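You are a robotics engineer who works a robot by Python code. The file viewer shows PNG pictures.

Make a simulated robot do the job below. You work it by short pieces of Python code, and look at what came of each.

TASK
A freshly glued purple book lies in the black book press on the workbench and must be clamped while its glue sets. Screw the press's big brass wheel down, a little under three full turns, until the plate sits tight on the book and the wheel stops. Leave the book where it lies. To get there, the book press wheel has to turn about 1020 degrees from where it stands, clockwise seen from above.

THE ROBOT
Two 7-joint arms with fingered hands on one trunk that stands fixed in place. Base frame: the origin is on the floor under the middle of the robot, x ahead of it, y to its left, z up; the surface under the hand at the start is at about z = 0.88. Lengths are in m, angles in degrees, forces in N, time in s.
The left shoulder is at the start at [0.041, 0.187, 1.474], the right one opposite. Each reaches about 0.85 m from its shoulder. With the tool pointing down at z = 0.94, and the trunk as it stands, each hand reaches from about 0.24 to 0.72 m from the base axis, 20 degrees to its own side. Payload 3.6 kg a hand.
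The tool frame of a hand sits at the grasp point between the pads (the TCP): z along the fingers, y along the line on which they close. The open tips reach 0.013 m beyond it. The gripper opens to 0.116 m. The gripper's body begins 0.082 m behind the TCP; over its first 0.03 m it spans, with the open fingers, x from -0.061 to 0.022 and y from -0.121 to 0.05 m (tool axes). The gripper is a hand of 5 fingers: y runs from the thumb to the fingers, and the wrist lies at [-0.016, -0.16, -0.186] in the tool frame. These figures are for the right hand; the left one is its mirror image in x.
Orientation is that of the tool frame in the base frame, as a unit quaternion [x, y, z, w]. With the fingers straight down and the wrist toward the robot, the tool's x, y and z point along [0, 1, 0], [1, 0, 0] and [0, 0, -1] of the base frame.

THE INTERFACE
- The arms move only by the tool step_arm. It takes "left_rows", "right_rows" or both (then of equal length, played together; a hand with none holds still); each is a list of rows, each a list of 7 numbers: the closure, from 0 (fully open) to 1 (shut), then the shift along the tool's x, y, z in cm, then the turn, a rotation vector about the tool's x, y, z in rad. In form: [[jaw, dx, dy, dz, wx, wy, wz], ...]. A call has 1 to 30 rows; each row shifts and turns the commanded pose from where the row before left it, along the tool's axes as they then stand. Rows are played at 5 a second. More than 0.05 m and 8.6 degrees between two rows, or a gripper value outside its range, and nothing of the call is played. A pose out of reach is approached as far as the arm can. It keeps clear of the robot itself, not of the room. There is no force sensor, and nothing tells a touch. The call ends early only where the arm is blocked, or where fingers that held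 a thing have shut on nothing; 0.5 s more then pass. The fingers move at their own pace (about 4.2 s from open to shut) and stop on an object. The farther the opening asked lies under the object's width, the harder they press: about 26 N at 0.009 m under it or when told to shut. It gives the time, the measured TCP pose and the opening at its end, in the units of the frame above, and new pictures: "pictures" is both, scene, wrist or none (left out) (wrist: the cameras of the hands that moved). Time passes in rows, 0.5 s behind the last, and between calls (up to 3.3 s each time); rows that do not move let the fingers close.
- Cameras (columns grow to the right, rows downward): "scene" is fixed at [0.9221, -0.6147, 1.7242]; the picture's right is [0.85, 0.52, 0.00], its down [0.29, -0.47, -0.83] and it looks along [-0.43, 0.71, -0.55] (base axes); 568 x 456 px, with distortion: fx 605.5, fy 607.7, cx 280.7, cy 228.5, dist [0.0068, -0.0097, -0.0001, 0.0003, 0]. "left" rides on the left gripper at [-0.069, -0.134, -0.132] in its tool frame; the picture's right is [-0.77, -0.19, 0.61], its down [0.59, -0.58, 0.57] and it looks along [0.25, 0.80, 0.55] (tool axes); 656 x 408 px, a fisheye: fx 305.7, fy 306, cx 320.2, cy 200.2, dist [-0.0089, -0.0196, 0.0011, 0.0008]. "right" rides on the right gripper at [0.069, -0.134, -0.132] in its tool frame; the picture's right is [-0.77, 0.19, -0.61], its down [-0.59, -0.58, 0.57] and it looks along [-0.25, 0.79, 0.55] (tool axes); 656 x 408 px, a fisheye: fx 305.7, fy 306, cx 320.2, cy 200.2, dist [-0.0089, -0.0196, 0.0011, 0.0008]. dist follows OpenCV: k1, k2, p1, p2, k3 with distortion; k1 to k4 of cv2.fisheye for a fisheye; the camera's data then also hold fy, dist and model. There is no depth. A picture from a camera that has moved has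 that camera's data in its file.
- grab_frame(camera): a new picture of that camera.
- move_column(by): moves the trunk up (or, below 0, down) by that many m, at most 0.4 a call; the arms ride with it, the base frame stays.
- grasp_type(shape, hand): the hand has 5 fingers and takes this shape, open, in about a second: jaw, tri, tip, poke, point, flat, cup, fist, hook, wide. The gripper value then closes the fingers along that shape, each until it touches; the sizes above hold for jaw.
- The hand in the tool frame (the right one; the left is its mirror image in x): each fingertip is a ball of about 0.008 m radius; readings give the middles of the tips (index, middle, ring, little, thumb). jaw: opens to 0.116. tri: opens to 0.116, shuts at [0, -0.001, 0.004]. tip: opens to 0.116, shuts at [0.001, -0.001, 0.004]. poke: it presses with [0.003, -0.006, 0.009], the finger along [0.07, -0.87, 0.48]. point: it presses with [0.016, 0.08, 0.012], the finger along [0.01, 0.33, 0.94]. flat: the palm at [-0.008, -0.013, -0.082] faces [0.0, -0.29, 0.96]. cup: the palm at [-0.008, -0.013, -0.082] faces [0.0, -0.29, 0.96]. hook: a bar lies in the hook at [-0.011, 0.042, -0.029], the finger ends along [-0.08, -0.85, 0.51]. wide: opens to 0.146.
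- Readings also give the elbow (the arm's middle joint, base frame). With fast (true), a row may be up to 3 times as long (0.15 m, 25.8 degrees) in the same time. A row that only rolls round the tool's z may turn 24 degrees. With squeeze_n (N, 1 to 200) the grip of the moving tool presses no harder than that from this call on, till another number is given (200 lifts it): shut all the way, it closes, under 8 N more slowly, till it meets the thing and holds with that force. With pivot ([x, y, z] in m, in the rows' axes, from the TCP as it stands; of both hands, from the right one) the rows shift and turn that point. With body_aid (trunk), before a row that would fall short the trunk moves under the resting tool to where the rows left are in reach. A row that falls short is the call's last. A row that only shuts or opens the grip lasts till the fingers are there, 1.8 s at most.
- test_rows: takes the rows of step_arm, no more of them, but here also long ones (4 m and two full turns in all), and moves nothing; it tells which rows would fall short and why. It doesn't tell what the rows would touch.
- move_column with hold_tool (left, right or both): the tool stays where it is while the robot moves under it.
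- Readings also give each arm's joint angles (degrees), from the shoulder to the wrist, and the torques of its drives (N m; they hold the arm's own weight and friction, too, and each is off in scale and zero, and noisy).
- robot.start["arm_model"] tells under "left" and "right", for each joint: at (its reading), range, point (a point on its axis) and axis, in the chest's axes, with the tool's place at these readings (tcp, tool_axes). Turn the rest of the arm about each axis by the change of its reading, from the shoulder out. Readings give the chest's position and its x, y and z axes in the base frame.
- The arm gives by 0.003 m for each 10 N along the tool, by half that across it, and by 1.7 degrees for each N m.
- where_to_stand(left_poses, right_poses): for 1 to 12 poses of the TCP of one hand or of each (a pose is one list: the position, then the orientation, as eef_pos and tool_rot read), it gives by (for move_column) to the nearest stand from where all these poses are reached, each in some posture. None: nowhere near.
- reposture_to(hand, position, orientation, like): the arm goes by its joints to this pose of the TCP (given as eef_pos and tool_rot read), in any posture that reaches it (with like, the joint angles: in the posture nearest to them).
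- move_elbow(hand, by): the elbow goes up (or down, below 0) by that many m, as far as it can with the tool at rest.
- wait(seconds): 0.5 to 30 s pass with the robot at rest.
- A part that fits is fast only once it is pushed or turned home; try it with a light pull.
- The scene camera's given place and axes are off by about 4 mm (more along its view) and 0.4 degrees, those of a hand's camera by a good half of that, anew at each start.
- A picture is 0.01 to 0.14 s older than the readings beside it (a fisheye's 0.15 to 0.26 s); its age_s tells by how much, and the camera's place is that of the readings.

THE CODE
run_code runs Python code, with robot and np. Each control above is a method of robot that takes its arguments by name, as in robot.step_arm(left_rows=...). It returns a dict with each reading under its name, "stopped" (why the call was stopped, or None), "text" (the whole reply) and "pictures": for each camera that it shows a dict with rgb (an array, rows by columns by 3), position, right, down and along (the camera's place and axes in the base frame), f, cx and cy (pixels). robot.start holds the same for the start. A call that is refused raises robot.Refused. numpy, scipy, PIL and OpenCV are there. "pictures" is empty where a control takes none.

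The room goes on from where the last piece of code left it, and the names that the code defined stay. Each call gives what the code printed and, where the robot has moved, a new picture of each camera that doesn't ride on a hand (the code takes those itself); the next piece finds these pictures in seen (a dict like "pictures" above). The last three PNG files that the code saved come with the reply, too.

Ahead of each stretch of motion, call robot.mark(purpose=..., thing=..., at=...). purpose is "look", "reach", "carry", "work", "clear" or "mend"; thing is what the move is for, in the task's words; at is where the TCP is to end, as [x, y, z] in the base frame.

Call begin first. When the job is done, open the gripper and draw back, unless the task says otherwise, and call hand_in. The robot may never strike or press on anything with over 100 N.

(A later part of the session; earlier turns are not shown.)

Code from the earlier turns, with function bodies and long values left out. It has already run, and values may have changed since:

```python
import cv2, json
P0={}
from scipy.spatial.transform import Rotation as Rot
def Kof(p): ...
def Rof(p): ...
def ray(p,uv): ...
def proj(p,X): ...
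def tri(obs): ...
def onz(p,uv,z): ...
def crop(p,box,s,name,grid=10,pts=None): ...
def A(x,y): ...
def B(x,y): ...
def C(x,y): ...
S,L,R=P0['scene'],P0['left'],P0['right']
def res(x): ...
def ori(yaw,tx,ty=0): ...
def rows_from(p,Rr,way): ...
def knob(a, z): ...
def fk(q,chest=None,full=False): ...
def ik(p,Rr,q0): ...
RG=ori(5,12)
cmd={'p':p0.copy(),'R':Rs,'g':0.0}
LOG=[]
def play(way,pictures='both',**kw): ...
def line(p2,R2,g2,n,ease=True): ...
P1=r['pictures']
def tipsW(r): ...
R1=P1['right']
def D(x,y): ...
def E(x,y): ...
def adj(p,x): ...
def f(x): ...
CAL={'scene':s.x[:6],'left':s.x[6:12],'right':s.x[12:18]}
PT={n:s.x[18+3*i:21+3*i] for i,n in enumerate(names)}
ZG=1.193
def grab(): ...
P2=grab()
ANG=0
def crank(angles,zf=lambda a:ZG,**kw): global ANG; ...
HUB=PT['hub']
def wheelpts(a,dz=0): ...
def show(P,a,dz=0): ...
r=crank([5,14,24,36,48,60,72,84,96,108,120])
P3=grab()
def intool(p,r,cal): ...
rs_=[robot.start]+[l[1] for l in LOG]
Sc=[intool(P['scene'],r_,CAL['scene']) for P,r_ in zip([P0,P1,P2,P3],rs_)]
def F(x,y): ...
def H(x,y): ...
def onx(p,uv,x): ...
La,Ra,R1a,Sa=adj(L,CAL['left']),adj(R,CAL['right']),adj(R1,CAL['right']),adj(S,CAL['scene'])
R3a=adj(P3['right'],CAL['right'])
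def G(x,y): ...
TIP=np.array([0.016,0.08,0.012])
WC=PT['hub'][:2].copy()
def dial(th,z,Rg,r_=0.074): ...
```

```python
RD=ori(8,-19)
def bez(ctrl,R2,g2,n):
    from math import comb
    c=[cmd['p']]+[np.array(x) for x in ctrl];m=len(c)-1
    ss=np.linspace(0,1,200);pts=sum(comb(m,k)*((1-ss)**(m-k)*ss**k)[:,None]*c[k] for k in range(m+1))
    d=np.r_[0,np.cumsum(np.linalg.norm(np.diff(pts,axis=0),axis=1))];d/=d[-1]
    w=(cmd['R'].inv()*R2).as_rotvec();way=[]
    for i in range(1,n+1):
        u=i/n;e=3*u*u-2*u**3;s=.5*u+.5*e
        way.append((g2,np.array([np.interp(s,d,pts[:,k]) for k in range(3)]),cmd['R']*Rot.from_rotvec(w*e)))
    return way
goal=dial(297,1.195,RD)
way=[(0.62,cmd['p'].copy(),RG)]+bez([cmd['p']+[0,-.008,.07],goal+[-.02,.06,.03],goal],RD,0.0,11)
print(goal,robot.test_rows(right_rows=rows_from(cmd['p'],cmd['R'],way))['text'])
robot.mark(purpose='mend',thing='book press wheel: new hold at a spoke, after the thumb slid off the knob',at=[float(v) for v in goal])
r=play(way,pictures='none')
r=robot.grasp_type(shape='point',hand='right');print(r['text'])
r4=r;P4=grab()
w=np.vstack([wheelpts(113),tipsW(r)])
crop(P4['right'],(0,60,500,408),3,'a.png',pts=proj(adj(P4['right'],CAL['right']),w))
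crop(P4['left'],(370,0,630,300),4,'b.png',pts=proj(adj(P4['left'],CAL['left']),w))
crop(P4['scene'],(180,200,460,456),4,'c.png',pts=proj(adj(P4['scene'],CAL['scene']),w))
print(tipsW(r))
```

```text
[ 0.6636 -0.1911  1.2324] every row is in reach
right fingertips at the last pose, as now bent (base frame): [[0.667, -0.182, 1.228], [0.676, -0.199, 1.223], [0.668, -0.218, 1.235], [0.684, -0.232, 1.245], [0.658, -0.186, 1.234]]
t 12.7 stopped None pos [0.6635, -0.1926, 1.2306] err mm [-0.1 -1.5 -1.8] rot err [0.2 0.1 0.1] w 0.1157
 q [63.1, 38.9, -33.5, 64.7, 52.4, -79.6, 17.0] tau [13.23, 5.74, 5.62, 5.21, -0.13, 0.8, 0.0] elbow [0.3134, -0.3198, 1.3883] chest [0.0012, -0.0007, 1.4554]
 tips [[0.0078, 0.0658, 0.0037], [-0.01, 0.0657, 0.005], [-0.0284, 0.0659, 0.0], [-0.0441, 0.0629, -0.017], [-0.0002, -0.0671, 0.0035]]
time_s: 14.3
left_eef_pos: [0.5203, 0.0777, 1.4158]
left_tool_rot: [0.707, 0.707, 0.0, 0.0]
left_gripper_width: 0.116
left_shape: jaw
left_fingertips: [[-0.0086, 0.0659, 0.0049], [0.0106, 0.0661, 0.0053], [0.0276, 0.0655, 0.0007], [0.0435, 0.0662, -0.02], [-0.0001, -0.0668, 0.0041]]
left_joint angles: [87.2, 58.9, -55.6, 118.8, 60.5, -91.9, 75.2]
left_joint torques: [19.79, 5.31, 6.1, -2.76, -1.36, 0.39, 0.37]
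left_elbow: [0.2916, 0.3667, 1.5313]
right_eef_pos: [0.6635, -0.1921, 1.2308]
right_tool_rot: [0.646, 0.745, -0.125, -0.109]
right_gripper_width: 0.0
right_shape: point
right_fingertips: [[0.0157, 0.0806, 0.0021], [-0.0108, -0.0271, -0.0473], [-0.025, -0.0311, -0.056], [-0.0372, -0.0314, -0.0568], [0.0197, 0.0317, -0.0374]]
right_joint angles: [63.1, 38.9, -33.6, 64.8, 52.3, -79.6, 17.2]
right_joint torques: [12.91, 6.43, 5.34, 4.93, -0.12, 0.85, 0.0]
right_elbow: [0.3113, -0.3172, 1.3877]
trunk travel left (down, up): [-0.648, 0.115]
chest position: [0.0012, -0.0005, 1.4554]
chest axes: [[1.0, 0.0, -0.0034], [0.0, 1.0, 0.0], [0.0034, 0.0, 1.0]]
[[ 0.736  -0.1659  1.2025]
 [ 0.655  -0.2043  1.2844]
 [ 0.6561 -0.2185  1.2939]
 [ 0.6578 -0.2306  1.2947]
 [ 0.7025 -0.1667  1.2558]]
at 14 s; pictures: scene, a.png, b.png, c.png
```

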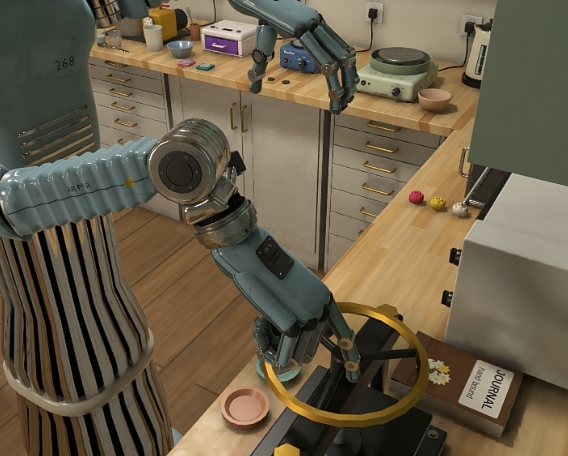

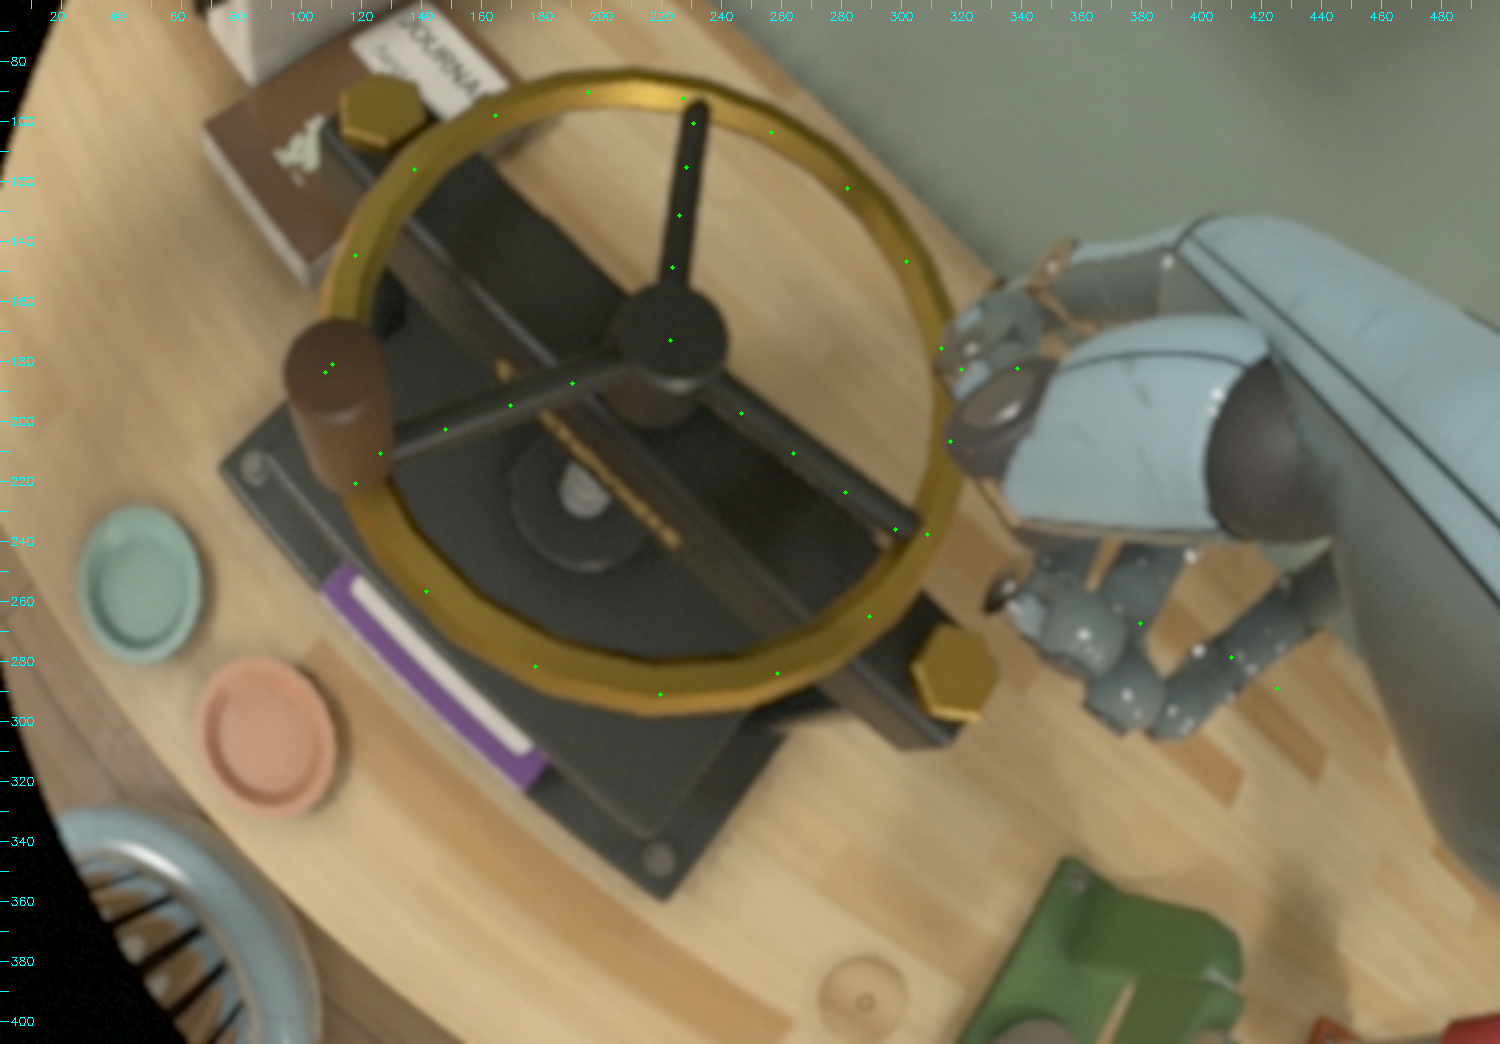

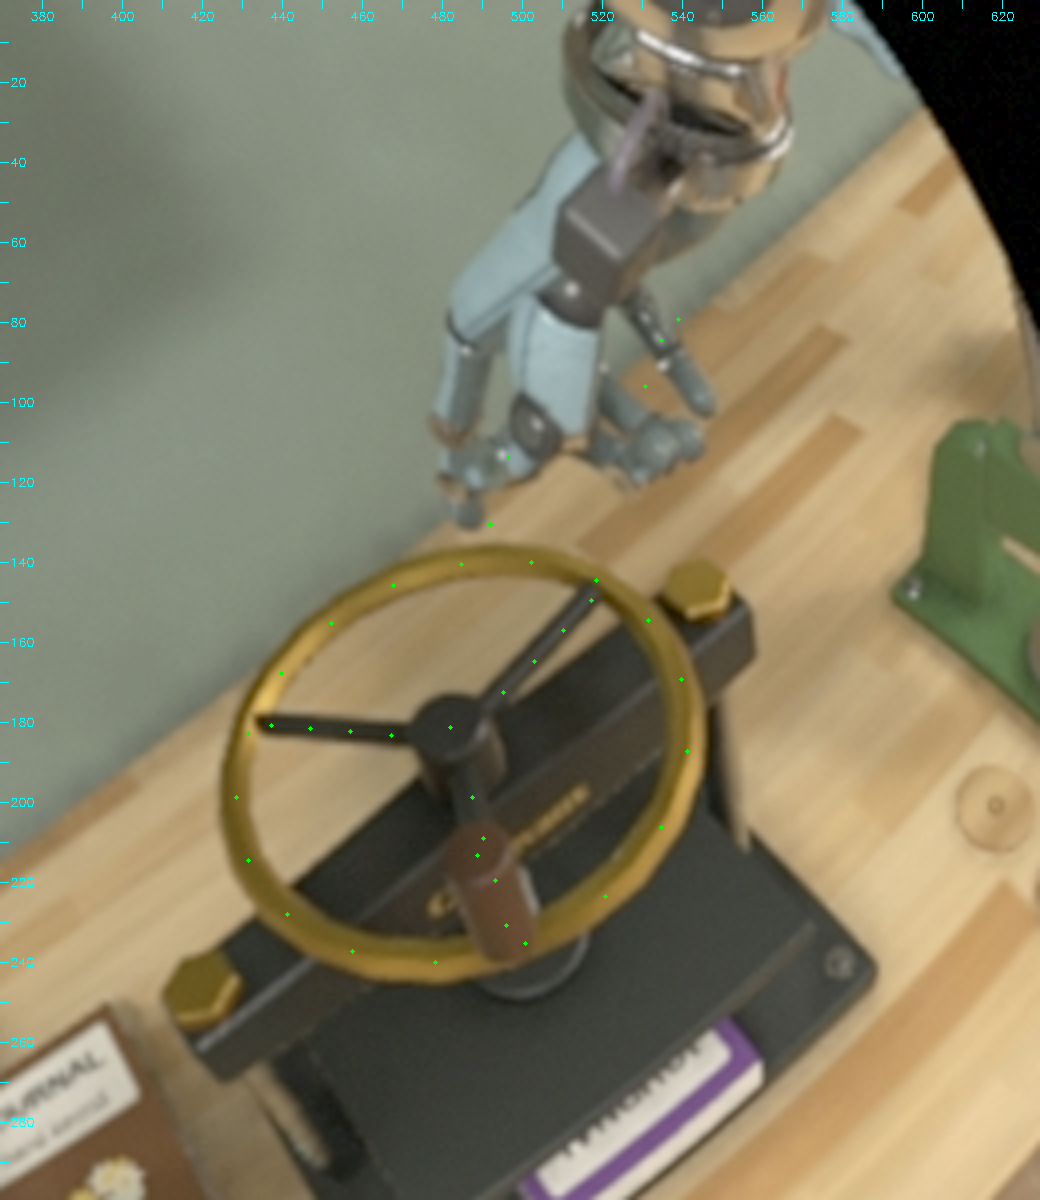

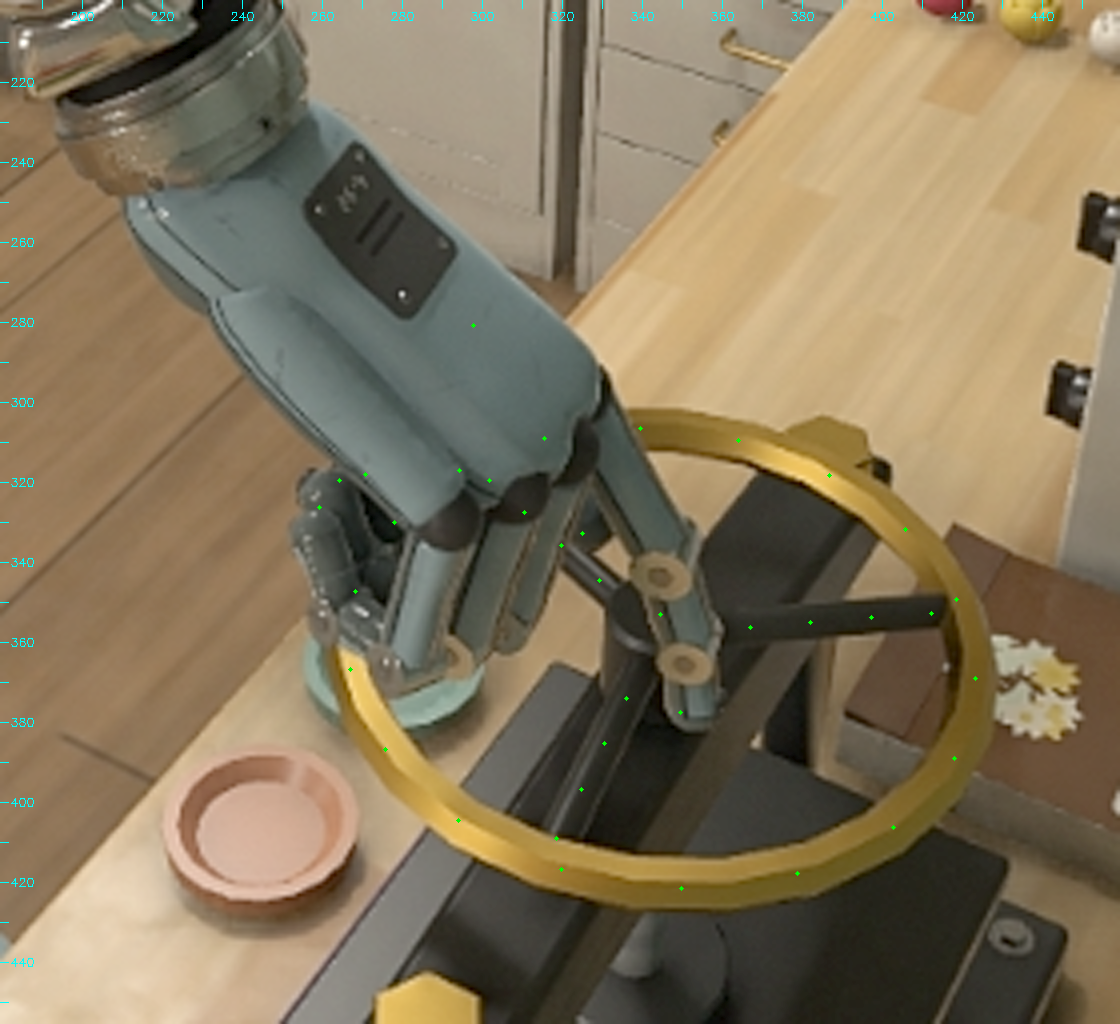

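```python
TIP=np.array([0.0157,0.0806,0.002]); ZD=1.144; RF=0.073
def stir(ths,pre=[],**kw):
    global TH
    way=pre+[(0.0,dial(t,ZD,RD,RF),RD) for t in ths]
    t=robot.test_rows(right_rows=rows_from(cmd['p'],cmd['R'],way))['text']
    assert t.startswith('every row'),t
    robot.mark(purpose='work',thing='book press wheel',at=[float(v) for v in way[-1][1]])
    r=play(way,pictures='none',**kw); TH=ths[-1]; return r
def fitang(P,guess,span=25):
    out=[]
    for c in ('right','scene','left'):
        p=adj(P[c],CAL[c]);g=cv2.GaussianBlur(P[c]['rgb'].astype(np.float32)[...,0],(0,0),.7)
        best=[]
        for a in np.arange(guess-span,guess+span,.5):
            X=[[WC[0]+q*np.cos(np.radians(-90-a+120*k)),WC[1]+q*np.sin(np.radians(-90-a+120*k)),1.157] for k in range(3) for q in np.linspace(.04,.092,14)]
            uv=proj(p,X).astype(np.float32);best.append((cv2.remap(g,uv[:,:1].copy(),uv[:,1:].copy(),cv2.INTER_LINEAR).mean(),a))
        out.append(min(best)[1])
    return out
def look(r,a):
    P=grab();w=np.vstack([wheelpts(a),tipsW(r)[:1]])
    crop(P['right'],(0,30,520,408),2.5 and 3,'a.png',pts=proj(adj(P['right'],CAL['right']),w))
    crop(P['left'],(370,50,630,350),4,'b.png',pts=proj(adj(P['left'],CAL['left']),w))
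    crop(P['scene'],(200,220,480,456),4,'c.png',pts=proj(adj(P['scene'],CAL['scene']),w))
    t=tipsW(r)[0];print('tip',t,'r',np.hypot(*(t[:2]-WC)),'ang',np.degrees(np.arctan2(*(t[:2]-WC)[::-1])),'cmd',(TH+180)%360-180,'guess',a,'fit',fitang(P,a))
    return P
pre=[(0.0,dial(298,1.185,RD,.075),RD),(0.0,dial(297,1.163,RD,RF),RD),(0.0,dial(295,1.147,RD,RF),RD)]
r=stir([290,281]+list(range(270,29,-12)),pre)
# finger at 288 <-> wheel 113
P5=look(r,113+288-TH)
```

```text
t 20.0 stopped None pos [0.6876, -0.0889, 1.172] err mm [-1.8 -0.  -0.1] rot err [0.4 0.5 0.8] w 0.0
 q [67.4, 23.5, -38.6, 49.2, 46.0, -71.1, 19.9] tau [13.93, 8.26, 4.37, 4.22, -1.49, 1.05, 0.26] elbow [0.3393, -0.2313, 1.3748] chest [0.0013, 0.0007, 1.4554]
 tips [[0.0164, 0.0824, 0.0018], [-0.01, -0.0269, -0.0532], [-0.0244, -0.032, -0.0601], [-0.0381, -0.0311, -0.0666], [0.0184, 0.0291, -0.0372]]
tip [ 0.7612 -0.0607  1.143 ] r 0.07337509706515484 ang 31.783394883102723 cmd 30 guess 371 fit [np.float64(371.0), np.float64(364.0), np.float64(374.5)]
at 20 s; pictures: scene, a.png, b.png, c.png
```

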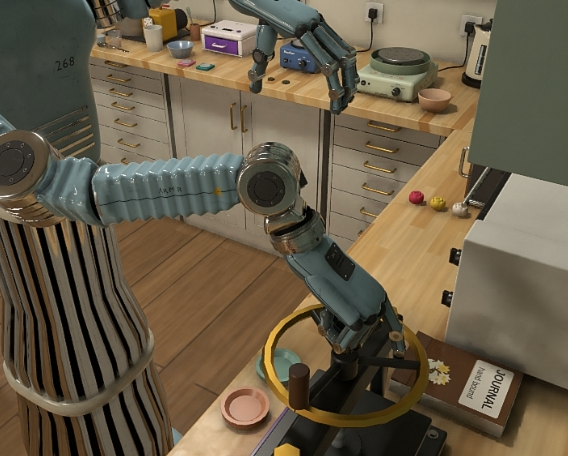

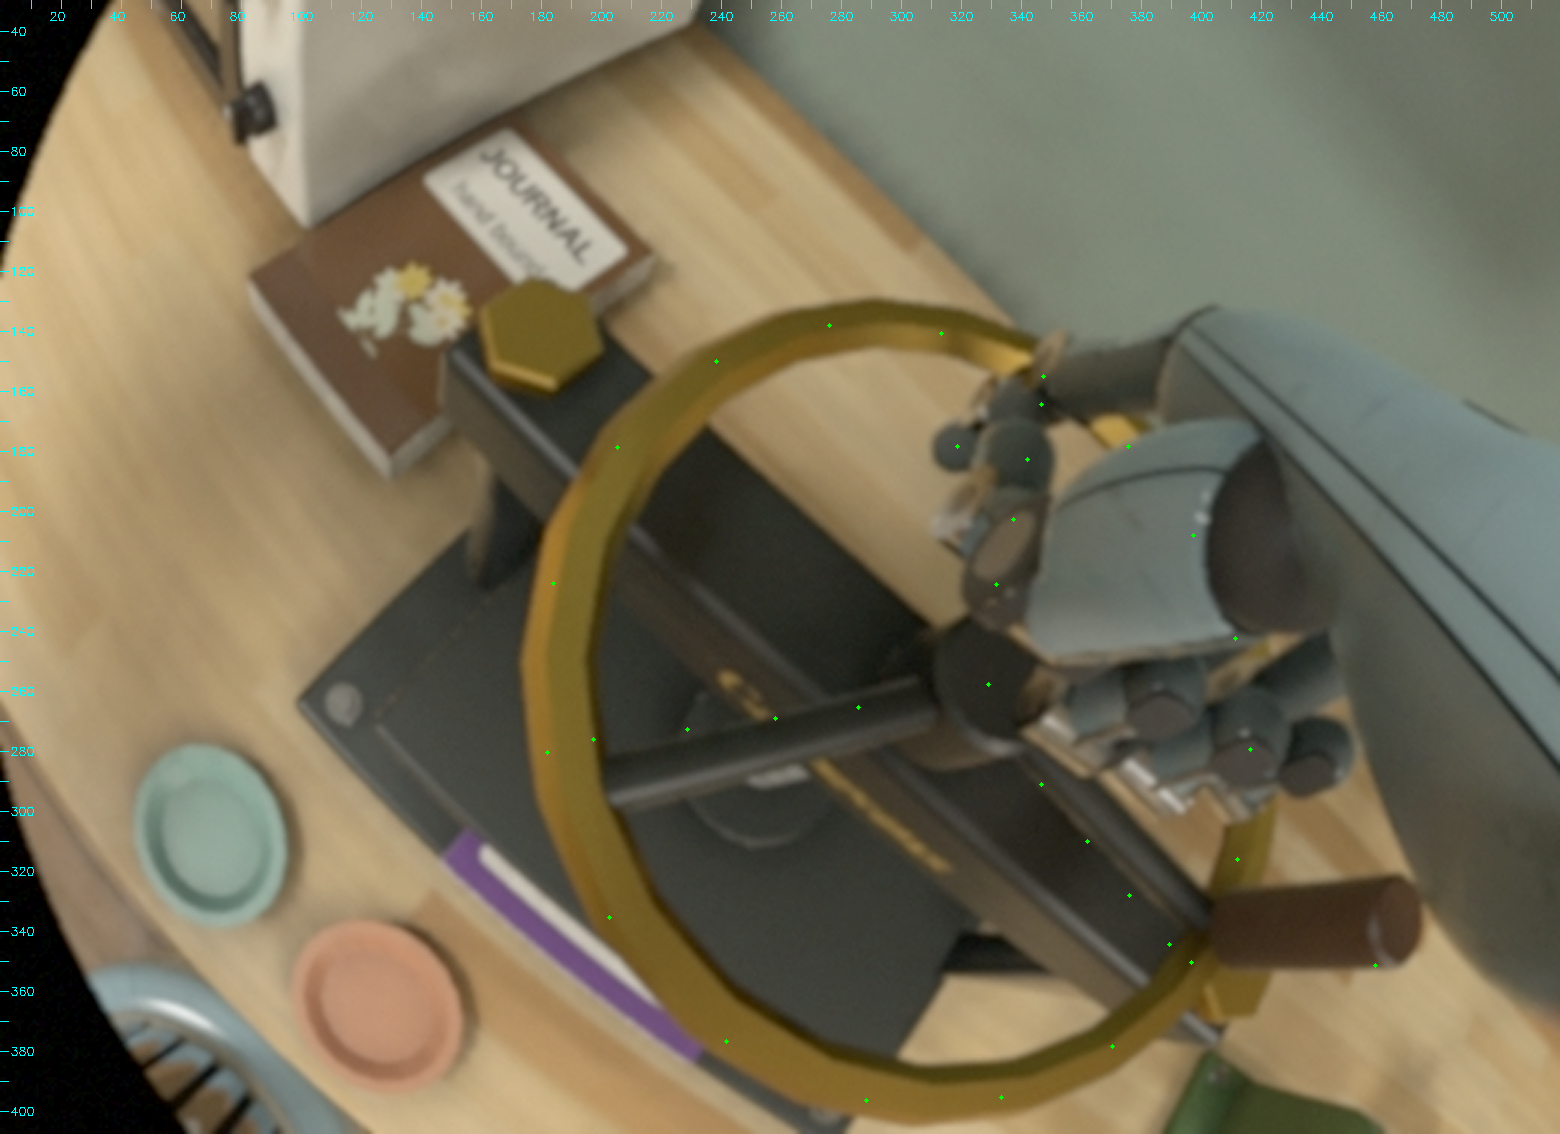

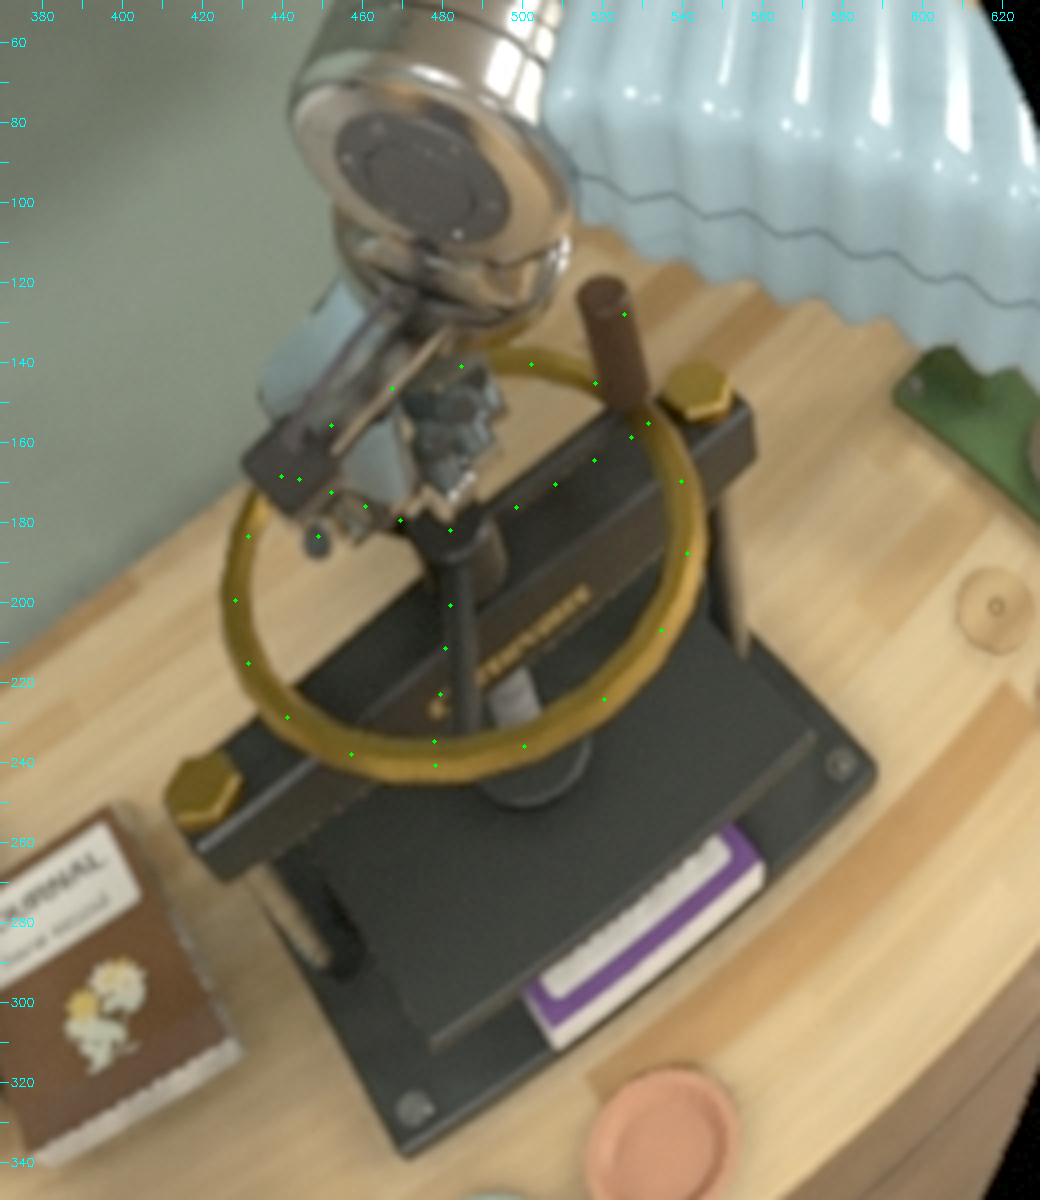

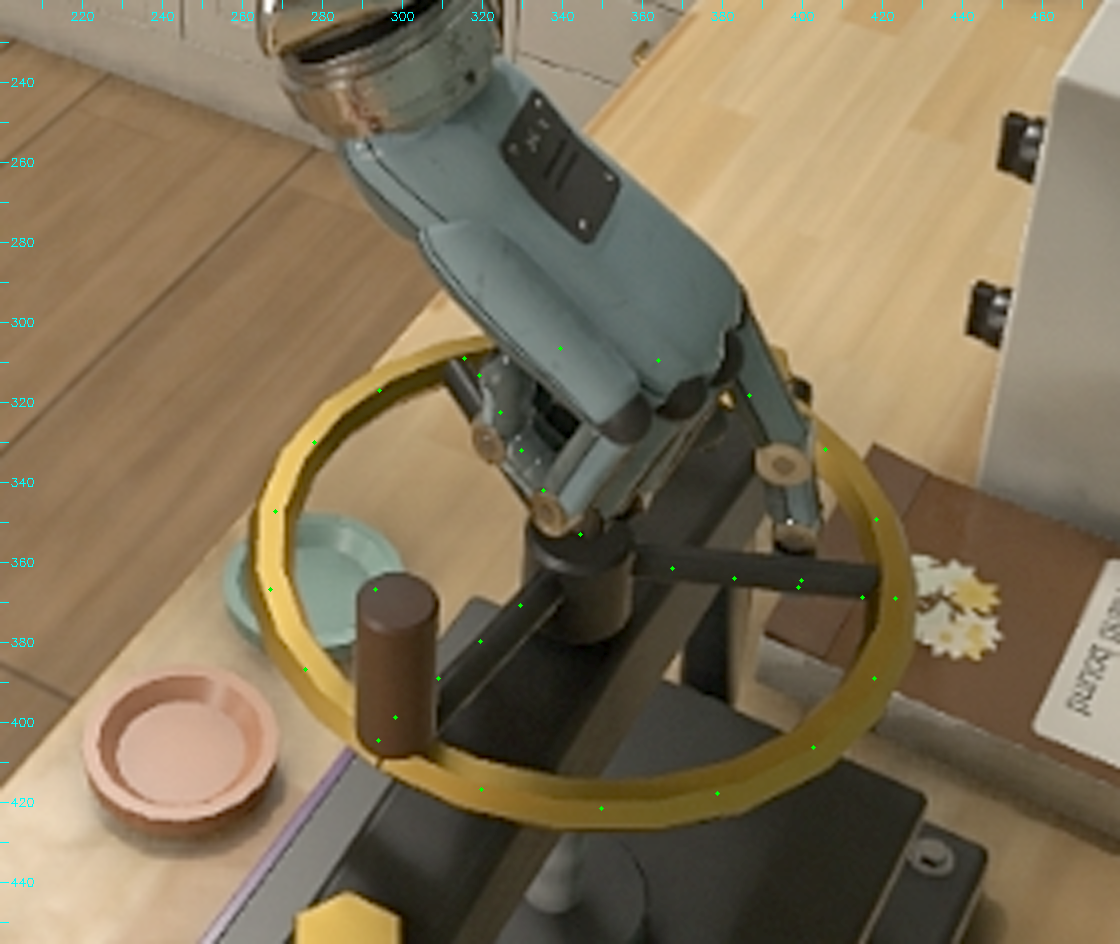

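```python
r=stir([22]+list(range(10,-327,-12)))
P6=look(r,396-TH)
```

```text
t 26.5 stopped None pos [0.6852, -0.0832, 1.1719] err mm [-1.5  1.4 -0.2] rot err [0.3 0.5 0.8] w 0.0
 q [67.2, 23.1, -38.5, 49.9, 45.3, -71.6, 20.7] tau [13.71, 8.41, 4.45, 4.88, -1.45, 1.14, 0.29] elbow [0.3381, -0.2315, 1.373] chest [0.0013, 0.0006, 1.4552]
 tips [[0.0158, 0.0818, 0.0016], [-0.01, -0.0269, -0.0532], [-0.0244, -0.032, -0.0601], [-0.0381, -0.0311, -0.0666], [0.0184, 0.0291, -0.0372]]
tip [ 0.7585 -0.0557  1.1433] r 0.07388474025178278 ang 36.21930595420415 cmd 34 guess 722 fit [np.float64(723.5), np.float64(718.5), np.float64(720.0)]
at 26 s; pictures: scene, a.png, b.png, c.png
```

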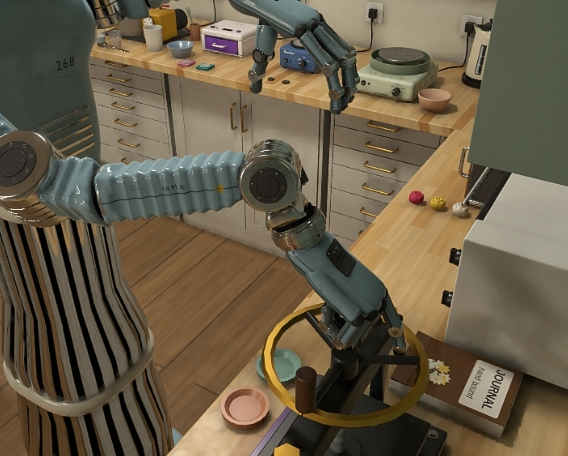

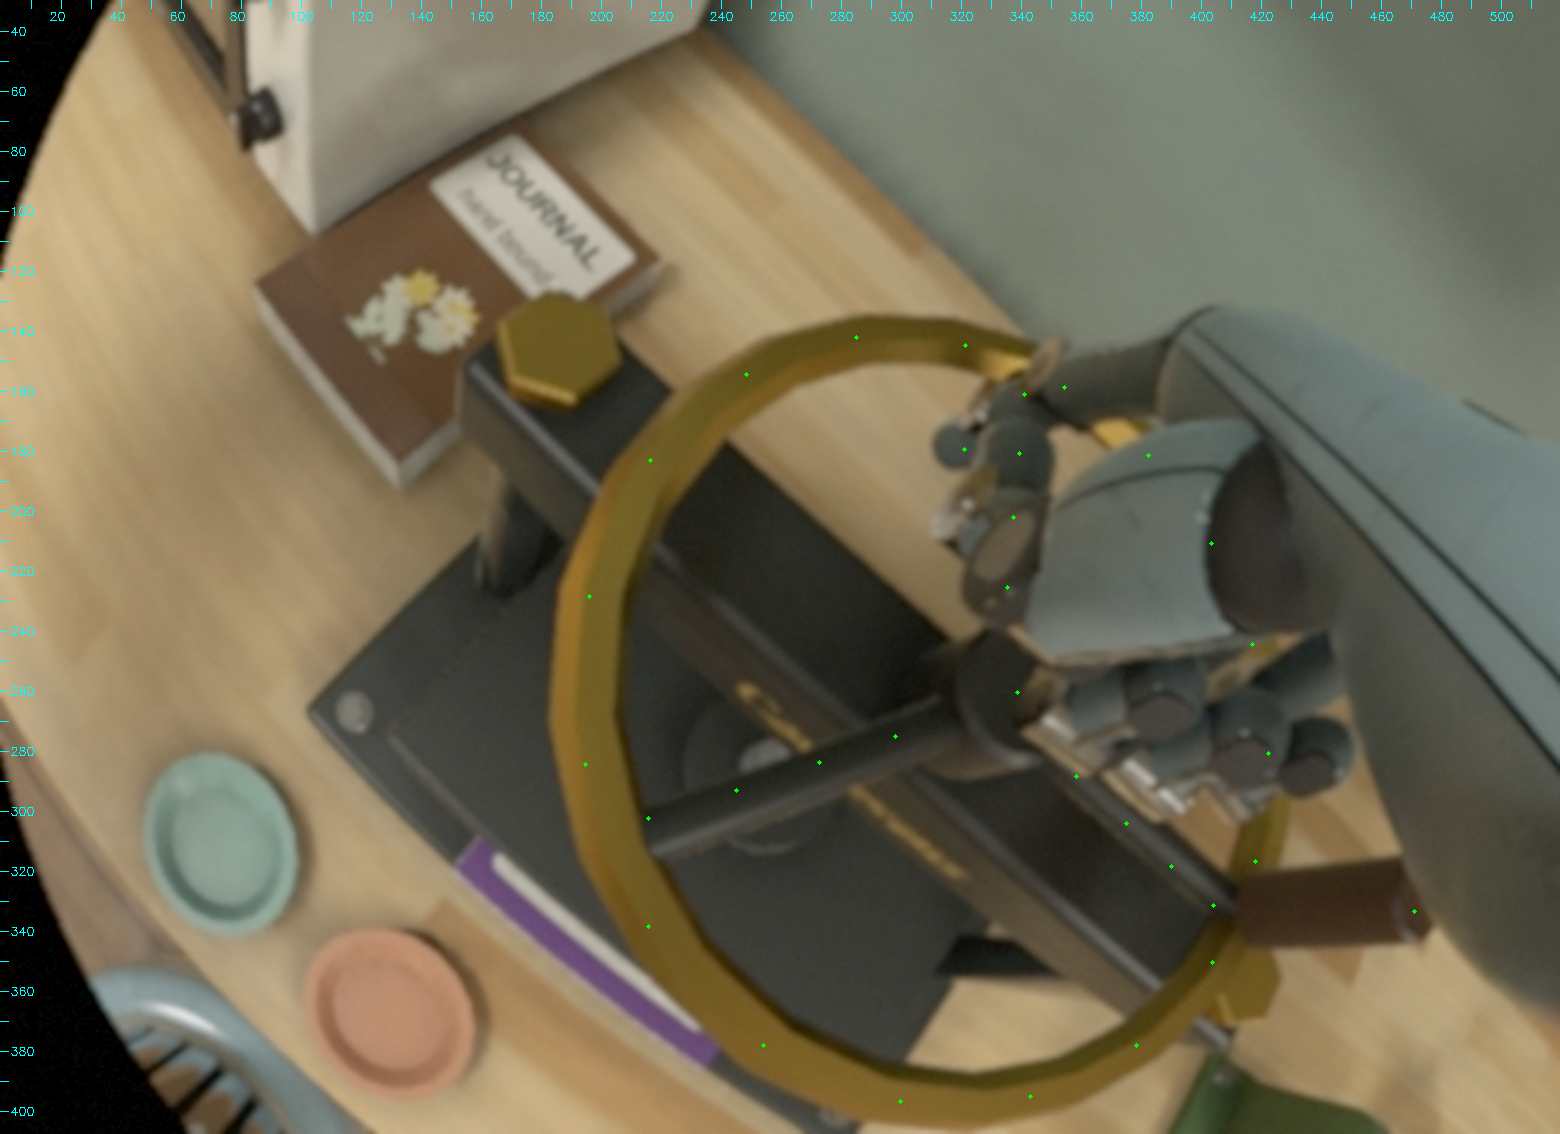

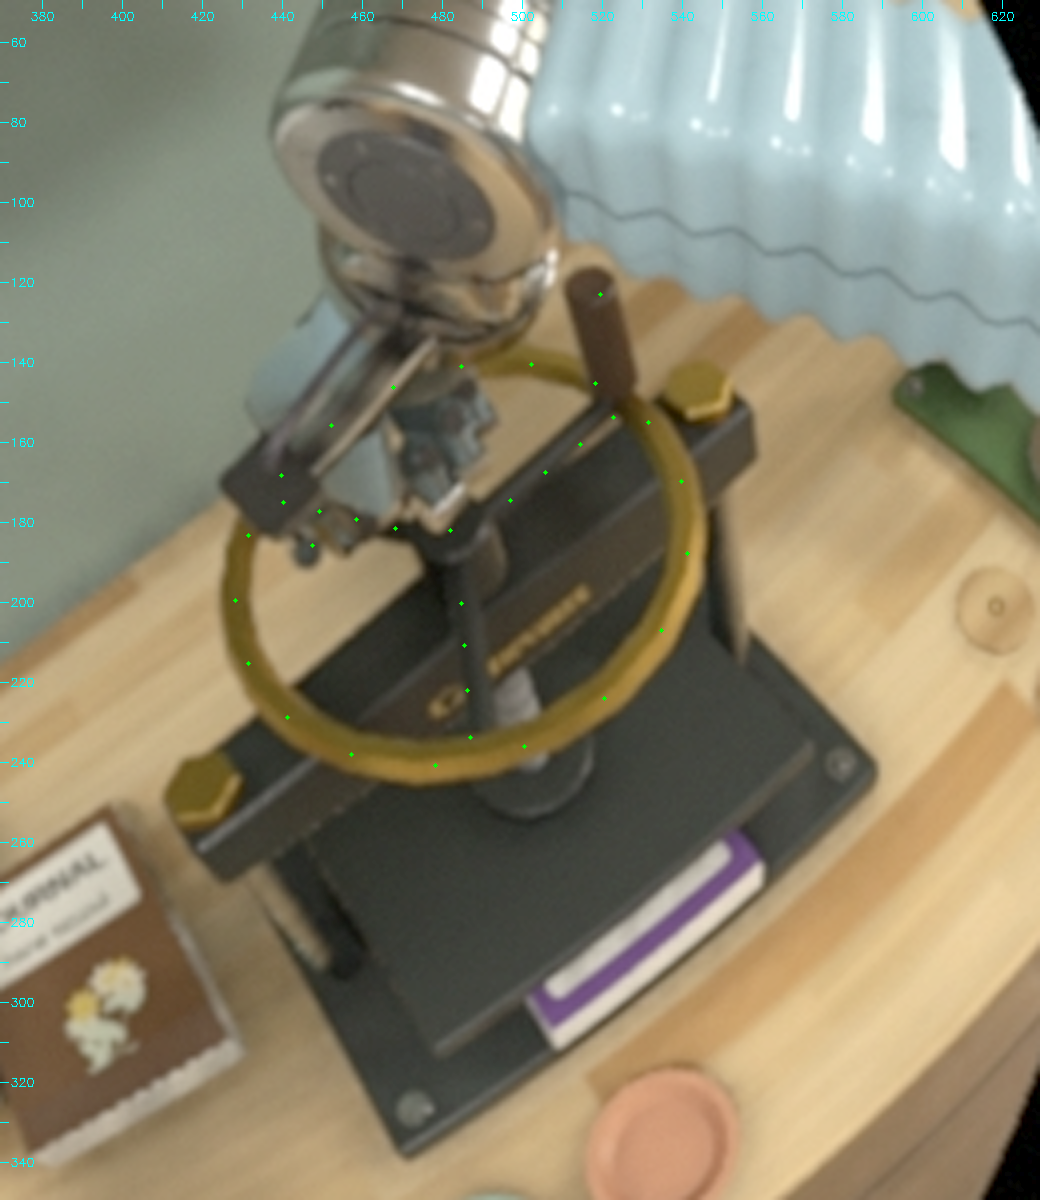

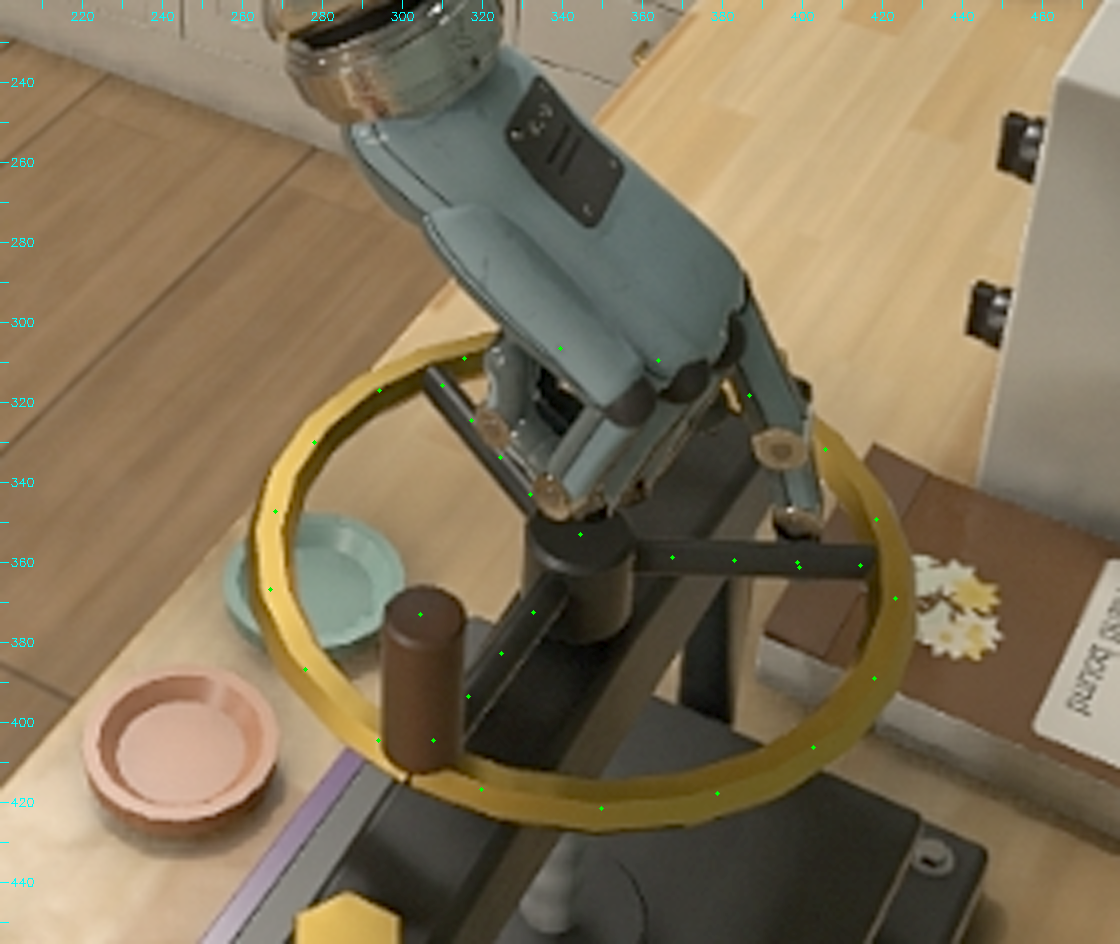

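```python
ths=[-334]+list(range(-346,-587,-12))+[-596,-604,-611,-616,-620]
print(len(ths))
r=stir(ths)
P7=look(r,396-TH)
def wm(r):
    p,Rm,pts,axs=fk(r['right_joint angles'],r,True)
    return np.linalg.solve(axs[4:],np.array(r['right_joint torques'][4:]))
print([wm(l[1]) for l in LOG[3:]])
```

```text
27
t 32.4 stopped None pos [0.6113, -0.0541, 1.1696] err mm [-2.2 -0.6 -2.5] rot err [-0.1  0.7  0.1] w 0.0
 q [58.5, 27.9, -40.9, 78.0, 41.1, -82.7, 37.2] tau [13.47, 3.95, 6.62, 6.16, -1.16, 1.74, 0.21] elbow [0.3134, -0.2683, 1.3371] chest [0.0004, -0.0, 1.4552]
 tips [[0.0164, 0.0775, 0.0044], [-0.01, -0.0269, -0.0532], [-0.0244, -0.032, -0.0601], [-0.0381, -0.0311, -0.0666], [0.0184, 0.0291, -0.0372]]
tip [ 0.6798 -0.0278  1.1394] r 0.07398165786708227 ang 104.93700498850248 cmd 100 guess 1016 fit [np.float64(1017.0), np.float64(1014.5), np.float64(1018.0)]
[array([ 0.207 , -0.7824,  0.049 ]), array([-0.6843, -1.6736, -0.8183]), array([-0.581 , -1.7457, -0.7988]), array([ 0.4849, -2.0614, -0.1369])]
at 32 s; pictures: scene, a.png, b.png, c.png
```

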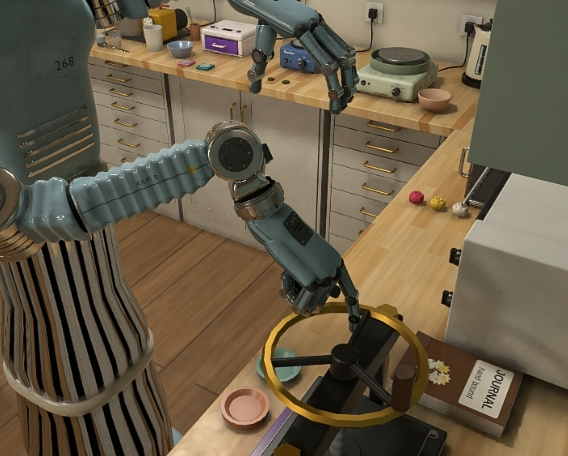

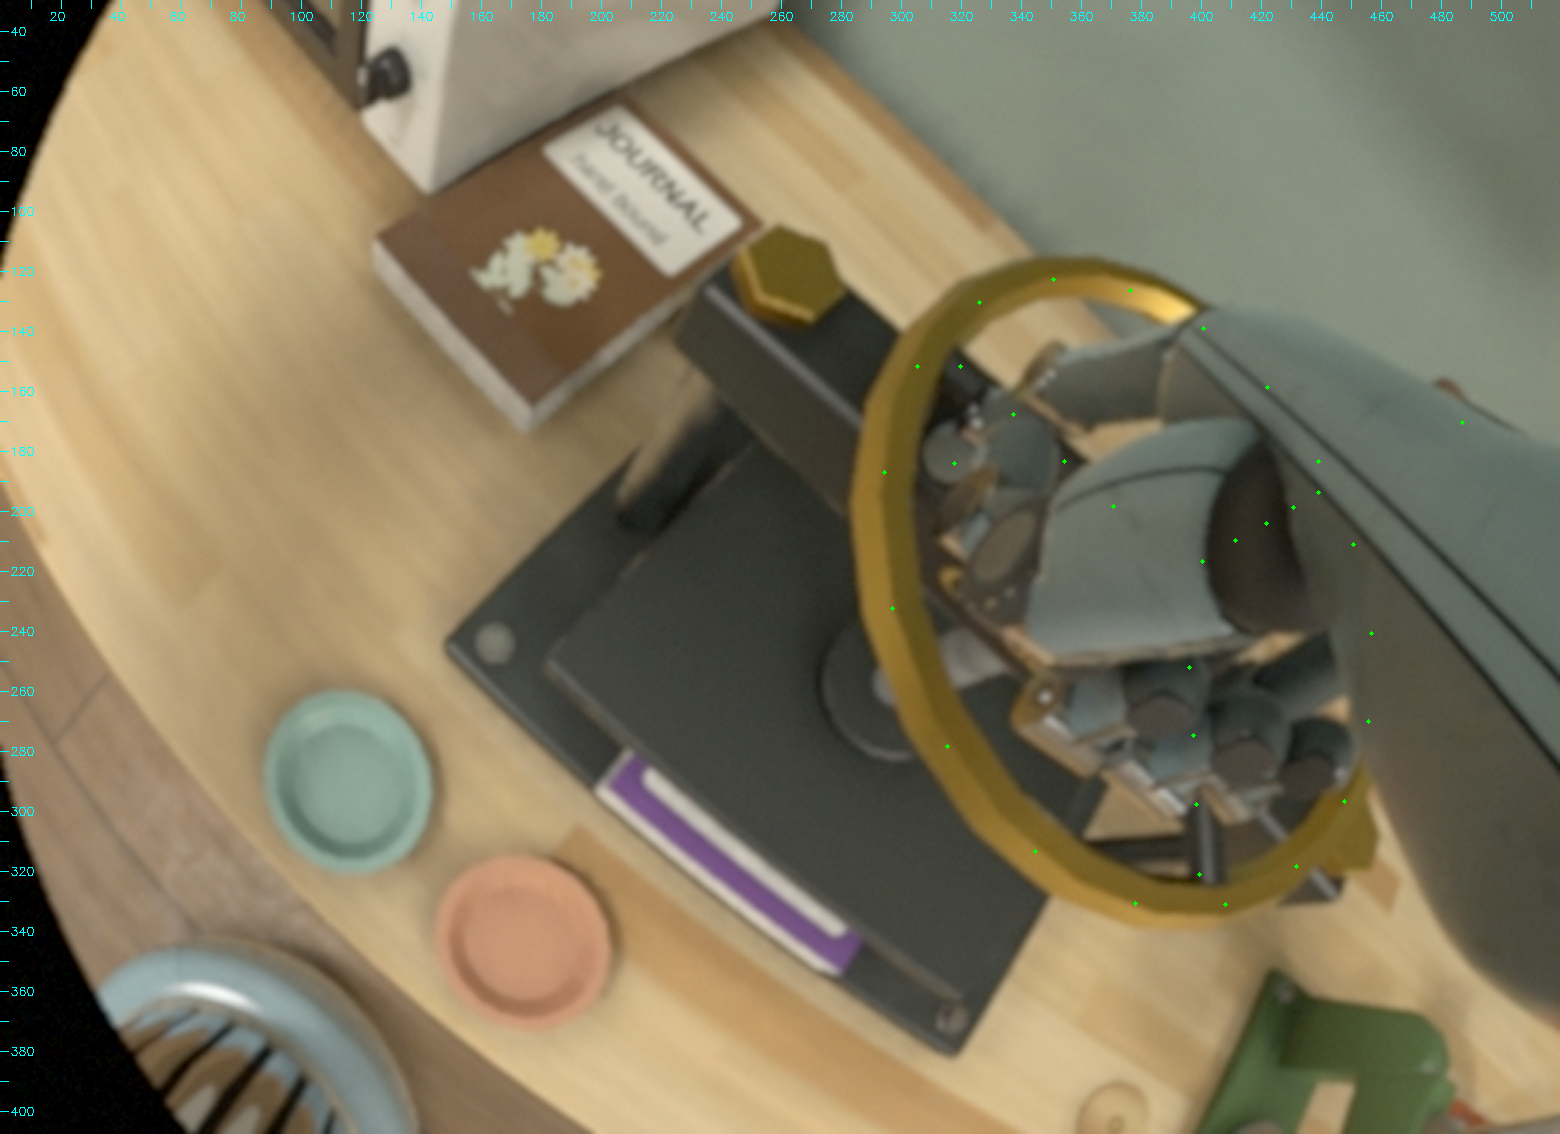

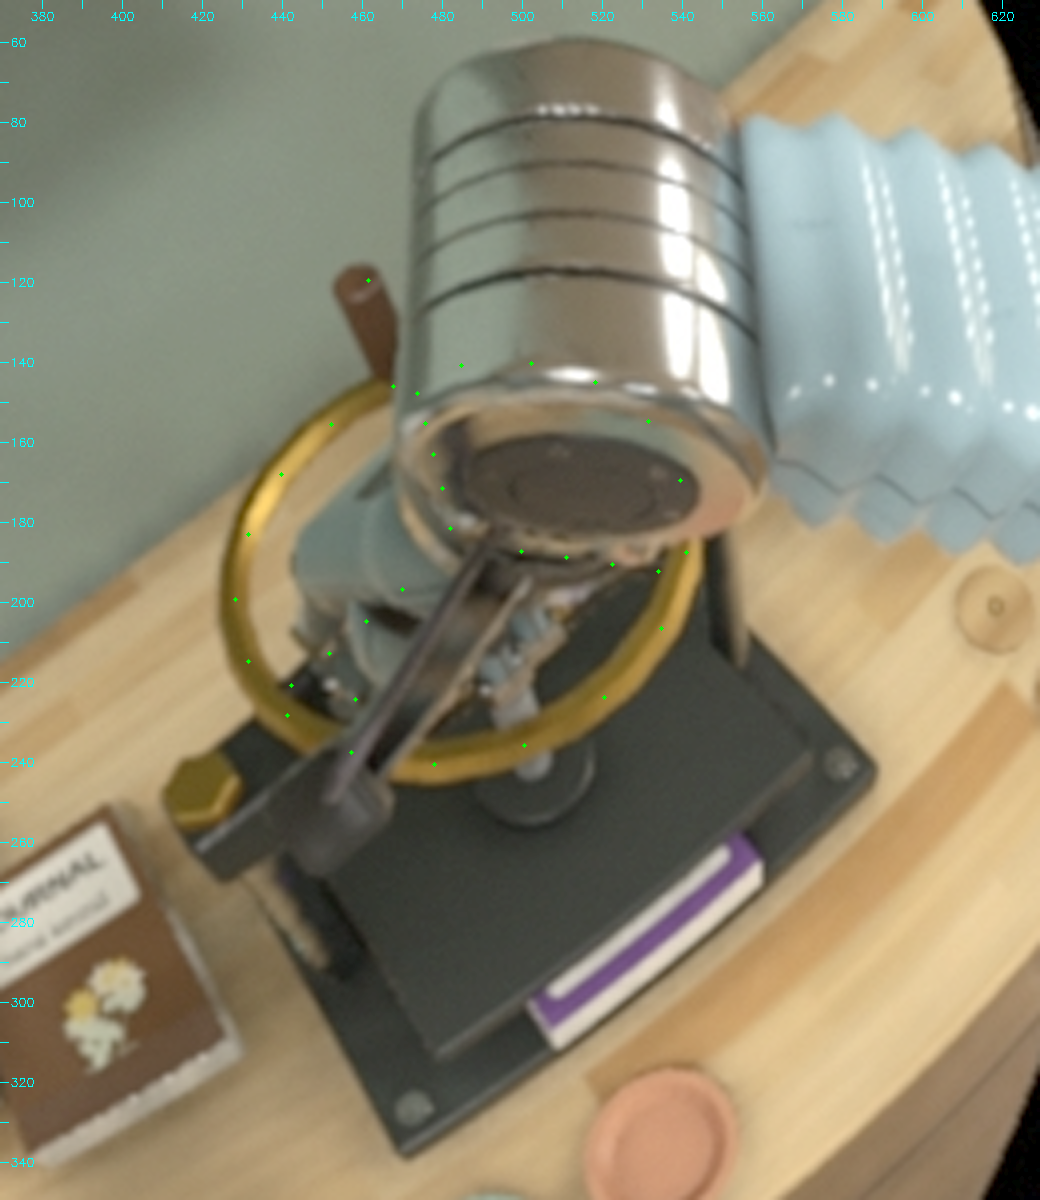

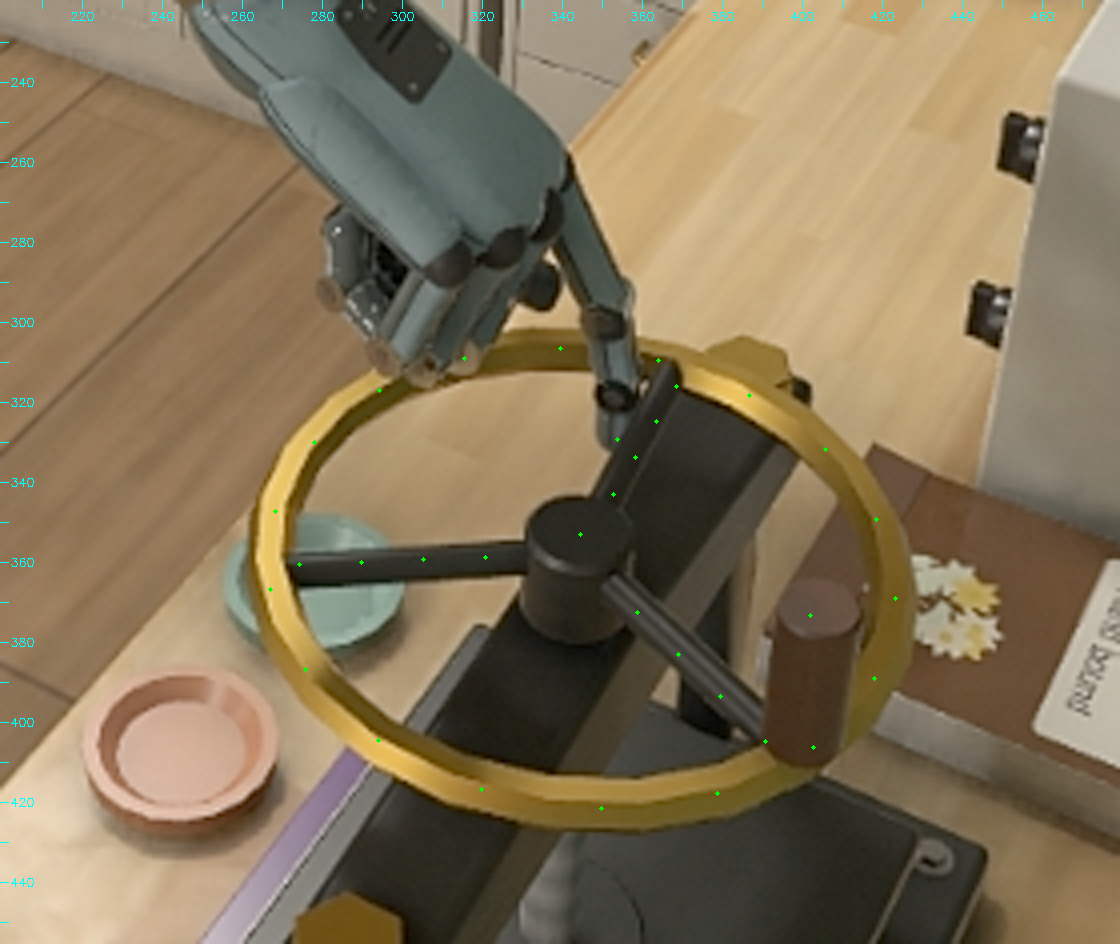

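```python
r=stir([-624,-628,-631,-634])
P8=look(r,1020)
print(wm(r))
```

```text
t 33.7 stopped None pos [0.6244, -0.0521, 1.1709] err mm [-6.9  0.5 -1.2] rot err [0.1 0.5 0.8] w 0.108
 q [60.3, 26.5, -40.8, 72.7, 41.9, -80.4, 34.3] tau [14.0, 6.23, 6.58, 2.76, -2.22, 1.96, 0.35] elbow [0.318, -0.2588, 1.3468] chest [-0.001, -0.0002, 1.4558]
 tips [[0.0158, 0.0735, 0.006], [-0.01, -0.0269, -0.0532], [-0.0244, -0.032, -0.0601], [-0.0381, -0.0311, -0.0666], [0.0184, 0.0291, -0.0372]]
tip [ 0.6885 -0.0261  1.1408] r 0.073926082492829 ang 98.05094969464437 cmd 86 guess 1020 fit [np.float64(1019.5), np.float64(1018.0), np.float64(1020.0)]
[-0.0872 -2.967  -0.7024]
at 34 s; pictures: scene, a.png, b.png, c.png
```

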